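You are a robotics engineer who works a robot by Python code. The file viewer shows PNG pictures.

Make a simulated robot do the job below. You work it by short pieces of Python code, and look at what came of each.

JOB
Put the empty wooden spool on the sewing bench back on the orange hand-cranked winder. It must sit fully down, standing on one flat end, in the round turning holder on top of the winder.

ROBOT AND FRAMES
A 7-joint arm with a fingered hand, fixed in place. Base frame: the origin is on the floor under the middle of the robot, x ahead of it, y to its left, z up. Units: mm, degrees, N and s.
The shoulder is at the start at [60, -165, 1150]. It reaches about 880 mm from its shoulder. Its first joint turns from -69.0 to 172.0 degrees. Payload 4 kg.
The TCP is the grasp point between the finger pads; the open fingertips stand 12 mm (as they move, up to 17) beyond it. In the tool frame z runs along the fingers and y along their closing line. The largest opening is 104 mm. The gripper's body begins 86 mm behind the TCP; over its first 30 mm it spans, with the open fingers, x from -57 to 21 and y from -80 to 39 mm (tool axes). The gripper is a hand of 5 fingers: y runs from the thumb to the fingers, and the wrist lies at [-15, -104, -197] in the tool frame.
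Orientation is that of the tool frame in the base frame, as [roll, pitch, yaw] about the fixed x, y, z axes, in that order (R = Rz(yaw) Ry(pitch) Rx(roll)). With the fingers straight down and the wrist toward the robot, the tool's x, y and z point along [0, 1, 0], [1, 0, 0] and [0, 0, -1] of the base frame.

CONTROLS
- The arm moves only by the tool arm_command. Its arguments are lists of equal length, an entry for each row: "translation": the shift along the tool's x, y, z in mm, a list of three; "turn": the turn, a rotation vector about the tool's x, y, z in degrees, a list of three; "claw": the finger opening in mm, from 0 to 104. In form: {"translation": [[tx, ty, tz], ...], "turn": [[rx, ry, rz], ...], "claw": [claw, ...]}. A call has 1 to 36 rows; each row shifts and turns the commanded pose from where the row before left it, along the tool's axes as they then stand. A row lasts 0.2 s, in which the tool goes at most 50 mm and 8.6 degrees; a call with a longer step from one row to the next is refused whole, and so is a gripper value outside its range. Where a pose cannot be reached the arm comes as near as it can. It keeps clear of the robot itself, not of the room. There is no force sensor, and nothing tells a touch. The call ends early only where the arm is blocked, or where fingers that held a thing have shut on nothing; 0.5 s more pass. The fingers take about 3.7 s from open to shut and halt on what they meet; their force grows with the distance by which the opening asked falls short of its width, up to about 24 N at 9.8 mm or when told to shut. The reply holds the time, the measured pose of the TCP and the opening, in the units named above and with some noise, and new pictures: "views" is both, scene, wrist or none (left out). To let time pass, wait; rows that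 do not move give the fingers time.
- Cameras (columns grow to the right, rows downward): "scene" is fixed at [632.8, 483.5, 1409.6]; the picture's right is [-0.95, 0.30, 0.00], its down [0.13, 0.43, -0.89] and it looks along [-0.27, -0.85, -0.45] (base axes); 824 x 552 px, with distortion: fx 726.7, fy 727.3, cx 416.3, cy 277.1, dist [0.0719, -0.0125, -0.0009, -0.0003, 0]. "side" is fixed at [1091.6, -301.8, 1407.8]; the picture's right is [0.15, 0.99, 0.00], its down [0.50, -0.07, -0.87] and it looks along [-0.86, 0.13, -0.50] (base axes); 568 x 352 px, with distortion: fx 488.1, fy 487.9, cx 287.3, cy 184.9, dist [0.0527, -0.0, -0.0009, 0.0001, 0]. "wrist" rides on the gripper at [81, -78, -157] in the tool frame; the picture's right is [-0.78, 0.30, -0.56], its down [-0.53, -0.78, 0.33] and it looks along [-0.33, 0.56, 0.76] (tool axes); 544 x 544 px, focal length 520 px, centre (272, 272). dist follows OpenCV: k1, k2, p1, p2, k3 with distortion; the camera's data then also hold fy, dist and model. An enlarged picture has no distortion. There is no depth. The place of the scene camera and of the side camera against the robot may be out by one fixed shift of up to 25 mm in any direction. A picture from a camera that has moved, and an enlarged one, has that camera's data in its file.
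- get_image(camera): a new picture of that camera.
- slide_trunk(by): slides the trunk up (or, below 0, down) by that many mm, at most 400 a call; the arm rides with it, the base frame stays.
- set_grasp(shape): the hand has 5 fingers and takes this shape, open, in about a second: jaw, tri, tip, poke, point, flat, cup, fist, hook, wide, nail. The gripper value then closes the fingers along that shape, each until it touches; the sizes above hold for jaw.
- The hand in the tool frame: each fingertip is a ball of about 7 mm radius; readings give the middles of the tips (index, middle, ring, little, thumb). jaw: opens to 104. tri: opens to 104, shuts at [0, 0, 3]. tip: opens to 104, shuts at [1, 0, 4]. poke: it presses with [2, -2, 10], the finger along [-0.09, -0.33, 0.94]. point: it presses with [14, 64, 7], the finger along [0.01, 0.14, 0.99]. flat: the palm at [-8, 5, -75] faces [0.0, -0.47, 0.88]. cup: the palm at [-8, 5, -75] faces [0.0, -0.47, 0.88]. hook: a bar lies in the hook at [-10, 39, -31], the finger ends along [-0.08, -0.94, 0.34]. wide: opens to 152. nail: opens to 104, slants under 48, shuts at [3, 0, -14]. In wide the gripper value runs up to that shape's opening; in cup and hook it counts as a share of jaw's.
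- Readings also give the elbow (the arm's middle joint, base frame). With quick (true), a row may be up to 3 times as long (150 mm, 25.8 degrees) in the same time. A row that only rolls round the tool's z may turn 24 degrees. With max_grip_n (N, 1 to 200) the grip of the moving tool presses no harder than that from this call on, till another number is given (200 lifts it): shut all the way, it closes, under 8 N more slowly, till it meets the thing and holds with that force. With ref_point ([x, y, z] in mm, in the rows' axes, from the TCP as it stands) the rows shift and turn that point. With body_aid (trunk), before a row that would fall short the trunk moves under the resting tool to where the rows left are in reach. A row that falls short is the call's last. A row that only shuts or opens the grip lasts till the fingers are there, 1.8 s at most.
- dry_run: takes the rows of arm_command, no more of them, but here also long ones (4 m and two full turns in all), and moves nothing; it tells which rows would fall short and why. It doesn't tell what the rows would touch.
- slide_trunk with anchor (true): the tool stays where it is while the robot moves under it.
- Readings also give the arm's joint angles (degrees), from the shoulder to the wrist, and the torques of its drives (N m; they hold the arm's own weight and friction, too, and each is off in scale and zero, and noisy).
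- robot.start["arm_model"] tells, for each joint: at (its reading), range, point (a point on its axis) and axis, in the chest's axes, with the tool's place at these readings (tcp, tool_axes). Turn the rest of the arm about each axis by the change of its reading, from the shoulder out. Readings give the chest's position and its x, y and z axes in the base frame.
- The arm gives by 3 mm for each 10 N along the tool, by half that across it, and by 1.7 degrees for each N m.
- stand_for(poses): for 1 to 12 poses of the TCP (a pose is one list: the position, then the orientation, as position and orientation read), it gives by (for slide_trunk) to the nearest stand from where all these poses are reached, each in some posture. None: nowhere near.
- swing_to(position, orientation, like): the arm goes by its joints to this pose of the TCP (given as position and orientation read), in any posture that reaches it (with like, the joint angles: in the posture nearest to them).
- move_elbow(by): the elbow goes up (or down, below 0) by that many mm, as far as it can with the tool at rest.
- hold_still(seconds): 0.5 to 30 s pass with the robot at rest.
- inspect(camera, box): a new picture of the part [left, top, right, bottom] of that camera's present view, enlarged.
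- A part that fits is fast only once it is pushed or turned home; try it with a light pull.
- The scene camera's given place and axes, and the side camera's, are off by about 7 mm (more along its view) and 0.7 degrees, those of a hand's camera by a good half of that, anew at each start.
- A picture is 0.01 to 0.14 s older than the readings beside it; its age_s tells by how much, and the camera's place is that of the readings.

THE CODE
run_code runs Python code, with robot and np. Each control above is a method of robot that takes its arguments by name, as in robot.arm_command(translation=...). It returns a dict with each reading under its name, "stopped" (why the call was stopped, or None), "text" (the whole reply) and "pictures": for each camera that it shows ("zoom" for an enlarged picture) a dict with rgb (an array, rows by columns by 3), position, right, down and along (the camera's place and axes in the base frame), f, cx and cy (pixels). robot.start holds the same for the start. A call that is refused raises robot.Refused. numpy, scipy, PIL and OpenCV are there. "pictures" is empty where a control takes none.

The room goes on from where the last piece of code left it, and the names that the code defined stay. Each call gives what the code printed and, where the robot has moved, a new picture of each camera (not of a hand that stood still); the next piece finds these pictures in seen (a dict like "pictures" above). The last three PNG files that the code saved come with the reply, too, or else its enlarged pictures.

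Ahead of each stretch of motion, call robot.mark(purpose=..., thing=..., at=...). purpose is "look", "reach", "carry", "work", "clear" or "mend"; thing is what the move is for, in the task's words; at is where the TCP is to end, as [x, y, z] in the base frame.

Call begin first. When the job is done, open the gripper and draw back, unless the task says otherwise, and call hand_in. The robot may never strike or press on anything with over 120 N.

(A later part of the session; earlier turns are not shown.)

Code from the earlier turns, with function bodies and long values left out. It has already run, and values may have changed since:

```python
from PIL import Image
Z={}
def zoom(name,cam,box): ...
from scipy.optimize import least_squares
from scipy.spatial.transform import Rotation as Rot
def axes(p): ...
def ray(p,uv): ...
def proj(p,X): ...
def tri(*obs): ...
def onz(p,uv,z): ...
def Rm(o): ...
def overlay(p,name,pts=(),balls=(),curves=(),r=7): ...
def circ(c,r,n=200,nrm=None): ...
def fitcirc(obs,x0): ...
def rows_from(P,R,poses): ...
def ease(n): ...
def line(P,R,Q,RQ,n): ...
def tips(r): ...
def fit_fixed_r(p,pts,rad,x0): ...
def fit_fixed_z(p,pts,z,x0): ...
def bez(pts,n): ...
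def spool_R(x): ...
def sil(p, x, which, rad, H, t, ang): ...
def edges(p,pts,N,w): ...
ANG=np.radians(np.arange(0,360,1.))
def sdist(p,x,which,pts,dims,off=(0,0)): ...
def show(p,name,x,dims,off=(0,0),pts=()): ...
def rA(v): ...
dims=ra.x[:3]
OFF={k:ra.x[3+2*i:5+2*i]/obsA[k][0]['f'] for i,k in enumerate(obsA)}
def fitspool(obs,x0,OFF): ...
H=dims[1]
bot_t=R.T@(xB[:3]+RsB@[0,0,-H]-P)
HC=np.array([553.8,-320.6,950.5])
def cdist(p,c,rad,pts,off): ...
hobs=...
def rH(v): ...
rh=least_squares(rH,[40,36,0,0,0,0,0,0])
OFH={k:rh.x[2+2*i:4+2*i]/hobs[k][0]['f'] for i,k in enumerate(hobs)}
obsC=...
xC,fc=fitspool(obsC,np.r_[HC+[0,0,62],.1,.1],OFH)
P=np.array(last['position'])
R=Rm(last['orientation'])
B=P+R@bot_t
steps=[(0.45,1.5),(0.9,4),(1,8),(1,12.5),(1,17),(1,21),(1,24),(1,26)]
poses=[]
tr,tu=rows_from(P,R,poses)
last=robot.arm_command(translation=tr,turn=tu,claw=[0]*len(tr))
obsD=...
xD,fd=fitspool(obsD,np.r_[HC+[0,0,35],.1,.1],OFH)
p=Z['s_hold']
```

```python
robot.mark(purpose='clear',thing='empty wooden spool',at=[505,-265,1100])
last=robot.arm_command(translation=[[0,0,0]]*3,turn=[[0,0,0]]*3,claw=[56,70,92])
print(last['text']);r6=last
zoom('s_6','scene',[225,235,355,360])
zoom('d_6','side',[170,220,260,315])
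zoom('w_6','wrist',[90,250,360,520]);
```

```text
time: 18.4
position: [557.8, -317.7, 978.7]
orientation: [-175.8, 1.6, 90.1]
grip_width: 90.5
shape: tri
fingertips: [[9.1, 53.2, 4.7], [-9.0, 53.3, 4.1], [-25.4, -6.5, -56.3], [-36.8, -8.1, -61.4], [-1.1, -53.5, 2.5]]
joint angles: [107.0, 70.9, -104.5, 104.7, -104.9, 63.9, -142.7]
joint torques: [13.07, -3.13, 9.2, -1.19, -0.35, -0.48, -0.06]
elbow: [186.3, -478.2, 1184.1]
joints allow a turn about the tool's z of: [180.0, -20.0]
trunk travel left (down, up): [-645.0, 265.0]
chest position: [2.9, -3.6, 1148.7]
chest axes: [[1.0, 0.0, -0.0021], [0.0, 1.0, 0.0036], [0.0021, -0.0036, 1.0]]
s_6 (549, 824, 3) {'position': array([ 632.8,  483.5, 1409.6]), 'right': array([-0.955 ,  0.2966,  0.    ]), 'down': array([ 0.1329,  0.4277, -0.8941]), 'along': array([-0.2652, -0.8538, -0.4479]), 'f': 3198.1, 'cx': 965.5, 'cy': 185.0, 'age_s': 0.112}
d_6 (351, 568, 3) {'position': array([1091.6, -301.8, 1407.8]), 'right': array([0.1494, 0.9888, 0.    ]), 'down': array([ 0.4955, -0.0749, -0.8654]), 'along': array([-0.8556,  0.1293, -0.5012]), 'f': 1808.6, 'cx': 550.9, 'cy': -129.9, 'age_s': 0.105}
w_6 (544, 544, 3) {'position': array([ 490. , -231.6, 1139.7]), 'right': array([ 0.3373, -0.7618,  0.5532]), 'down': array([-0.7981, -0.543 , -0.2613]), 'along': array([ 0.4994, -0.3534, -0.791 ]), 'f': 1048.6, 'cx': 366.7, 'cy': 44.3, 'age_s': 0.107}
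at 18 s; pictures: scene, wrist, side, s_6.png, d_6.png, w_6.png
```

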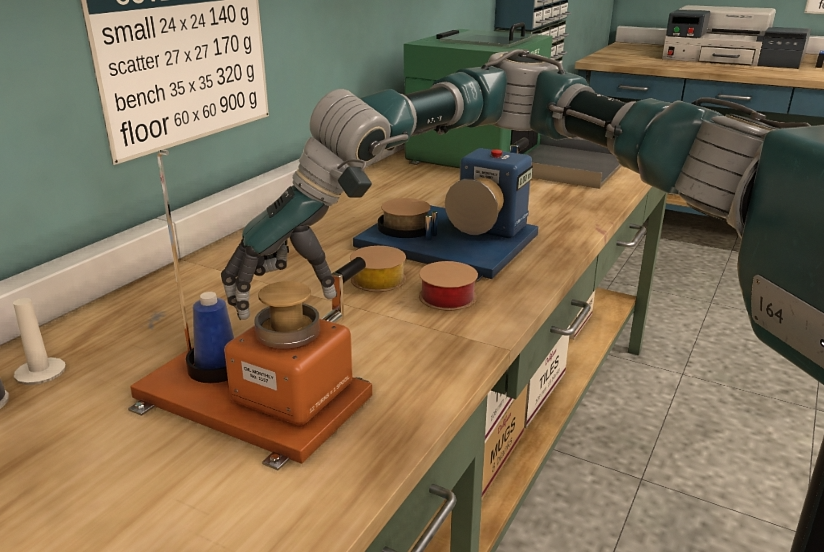

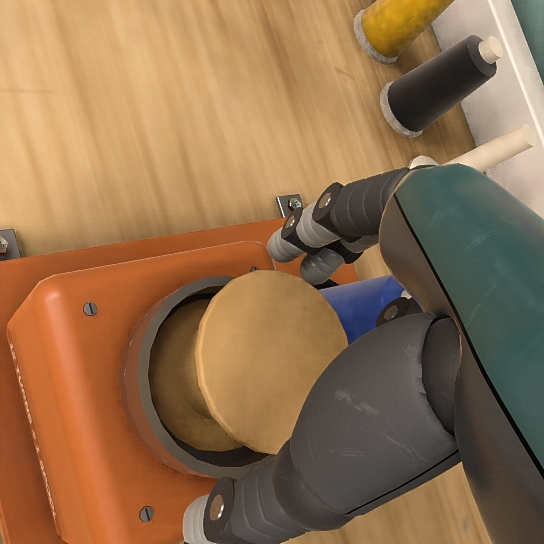

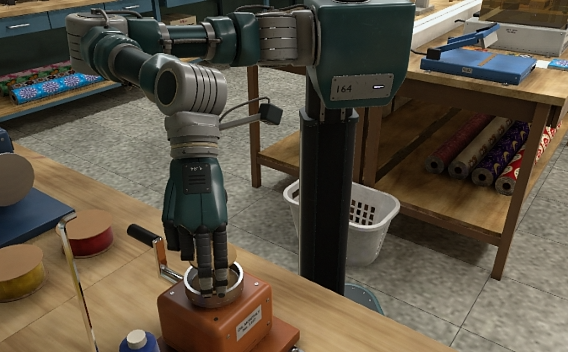

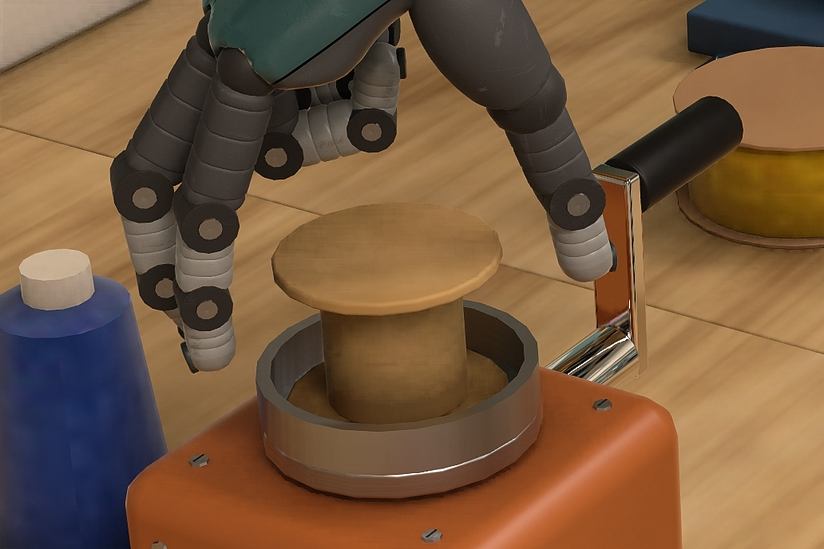

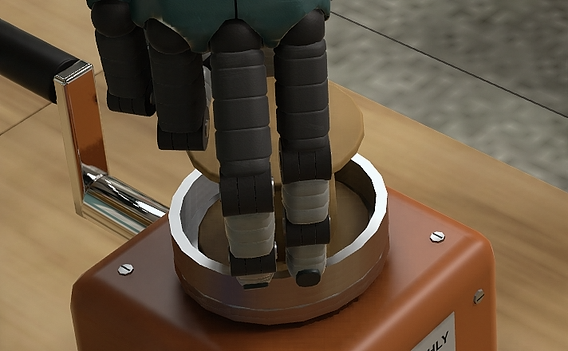

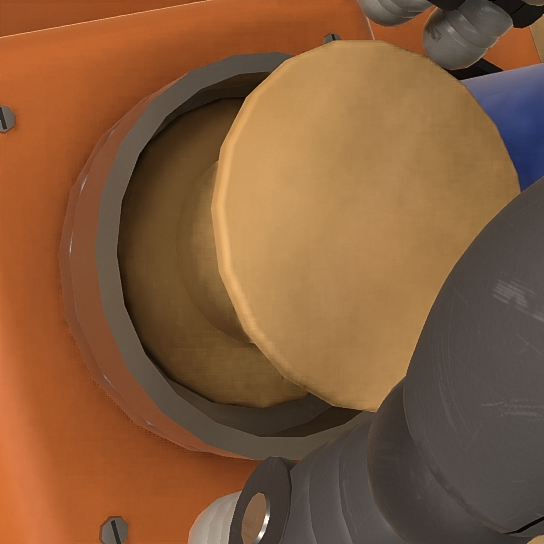

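```python
P=np.array(last['position']);R=Rm(last['orientation'])
E=np.array([505,-265,1110.])
robot.mark(purpose='clear',thing='empty wooden spool',at=E.tolist())
path=bez([P,P+[0,0,60],P+[0,0,105],E],9);print(path.round())
tr,tu=rows_from(P,R,[(q,R) for q in path]);cl=np.minimum(104,np.linspace(96,128,9)).tolist()
d=robot.dry_run(translation=tr,turn=tu,claw=cl);print(d['text'])
if 'every row is in reach' in d['text']:
    last=robot.arm_command(translation=tr,turn=tu,claw=cl);print(last['text'])
zoom('s_7','scene',[225,235,355,360])
zoom('d_7','side',[170,220,260,315]);
```

```text
[[ 558. -318.  984.]
 [ 558. -318.  998.]
 [ 557. -317. 1020.]
 [ 554. -314. 1047.]
 [ 545. -305. 1073.]
 [ 531. -291. 1092.]
 [ 518. -278. 1103.]
 [ 508. -268. 1108.]
 [ 505. -265. 1110.]]
every row is in reach
fingertips at the last pose, as now bent (base frame): [[557.0, -255.0, 1102.0], [557.0, -273.0, 1103.0], [501.0, -287.0, 1167.0], [501.0, -299.0, 1174.0], [450.0, -265.0, 1111.0]]
time: 20.6
position: [504.1, -264.3, 1108.6]
orientation: [-175.8, 1.6, 90.1]
grip_width: 96.0
shape: tri
fingertips: [[9.8, 59.2, 3.5], [-9.9, 59.3, 4.0], [-25.4, -6.5, -56.3], [-36.8, -8.1, -61.4], [0.0, -58.8, 1.7]]
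joint angles: [121.0, 68.6, -97.0, 112.0, -94.9, 83.1, -137.2]
joint torques: [12.98, -5.06, 8.5, -2.64, -0.36, -0.34, -0.03]
elbow: [183.6, -474.5, 1221.5]
joints allow a turn about the tool's z of: [130.0, -20.0]
trunk travel left (down, up): [-645.0, 265.0]
chest position: [2.7, -3.3, 1148.9]
chest axes: [[1.0, 0.0, -0.002], [0.0, 1.0, 0.0033], [0.002, -0.0033, 1.0]]
s_7 (549, 824, 3) {'position': array([ 632.8,  483.5, 1409.6]), 'right': array([-0.955 ,  0.2966,  0.    ]), 'down': array([ 0.1329,  0.4277, -0.8941]), 'along': array([-0.2652, -0.8538, -0.4479]), 'f': 3198.1, 'cx': 965.5, 'cy': 185.0, 'age_s': 0.105}
d_7 (351, 568, 3) {'position': array([1091.6, -301.8, 1407.8]), 'right': array([0.1494, 0.9888, 0.    ]), 'down': array([ 0.4955, -0.0749, -0.8654]), 'along': array([-0.8556,  0.1293, -0.5012]), 'f': 1808.6, 'cx': 550.9, 'cy': -129.9, 'age_s': 0.106}
at 21 s; pictures: scene, wrist, side, s_7.png, d_7.png
```

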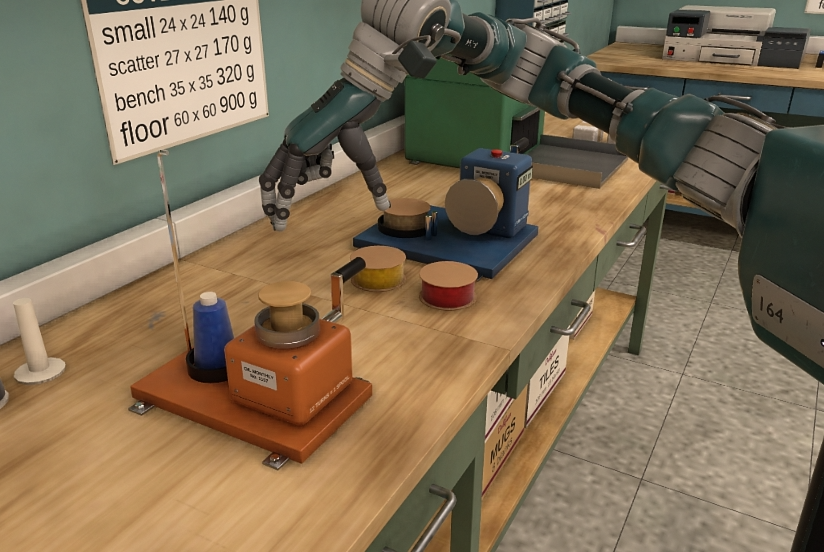

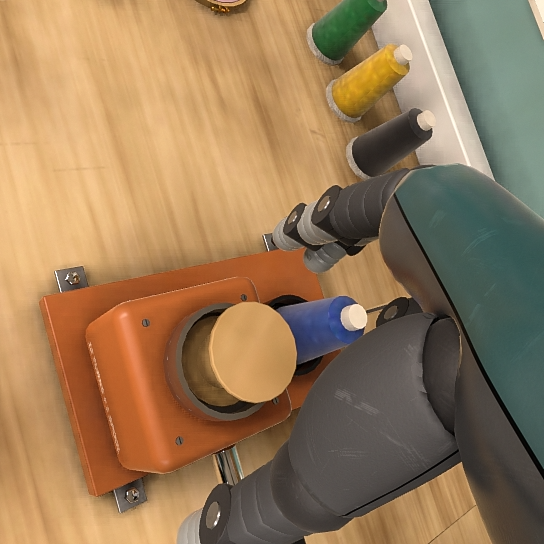

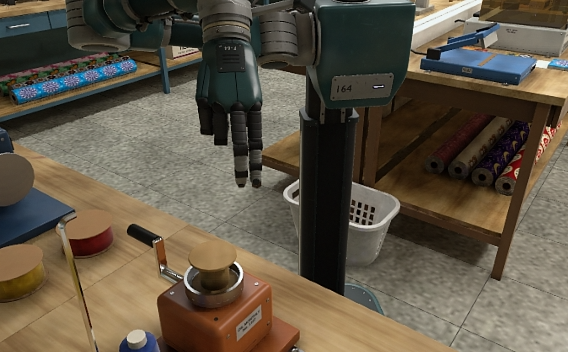

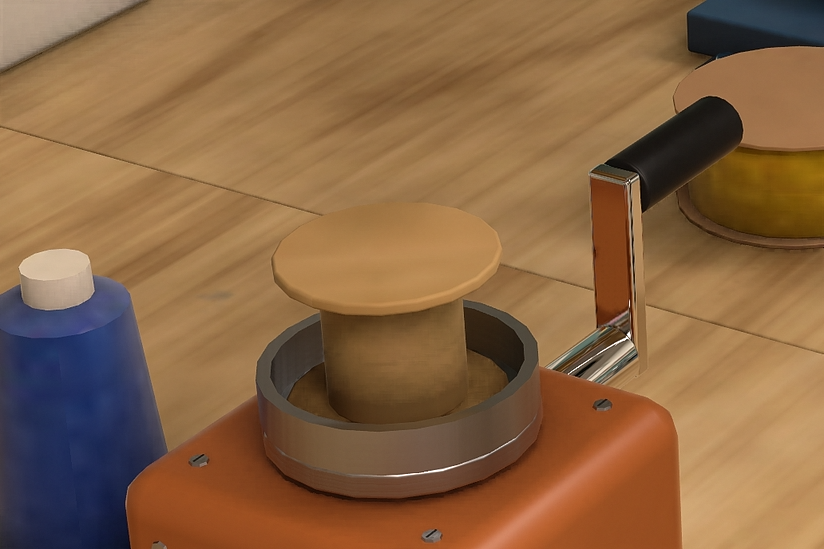

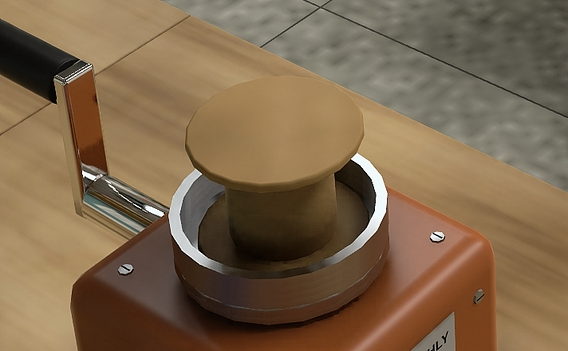

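```python
obsE={'s':(Z['s_7'],[(272,264),(502,250),(395,202),(375,316),(320,215),(465,211),(305,304),(465,294)],[(288,398),(320,364),(480,354),(508,378)]),
'd':(Z['d_7'],[(185,140),(364,125),(280,75),(268,192),(215,95),(335,85),(210,178),(340,168)],[(198,232),(215,200),(350,188),(367,208)])}
xE,fe=fitspool(obsE,np.r_[HC+[0,0,35],.1,.1],OFH);print(xE.round(1).tolist(),fe.std(),'bottom-HC',(xE[:3]+spool_R(xE)@[0,0,-H]-HC).round(1))
```

```text
[553.8, -319.2, 985.5, 0.3, -0.4] 2.465919852776063 bottom-HC [  0.3   1.7 -12.9]
at 21 s; pictures: none, as the robot has not moved
```

Request:
hand_in()

```text
Handed in.
```

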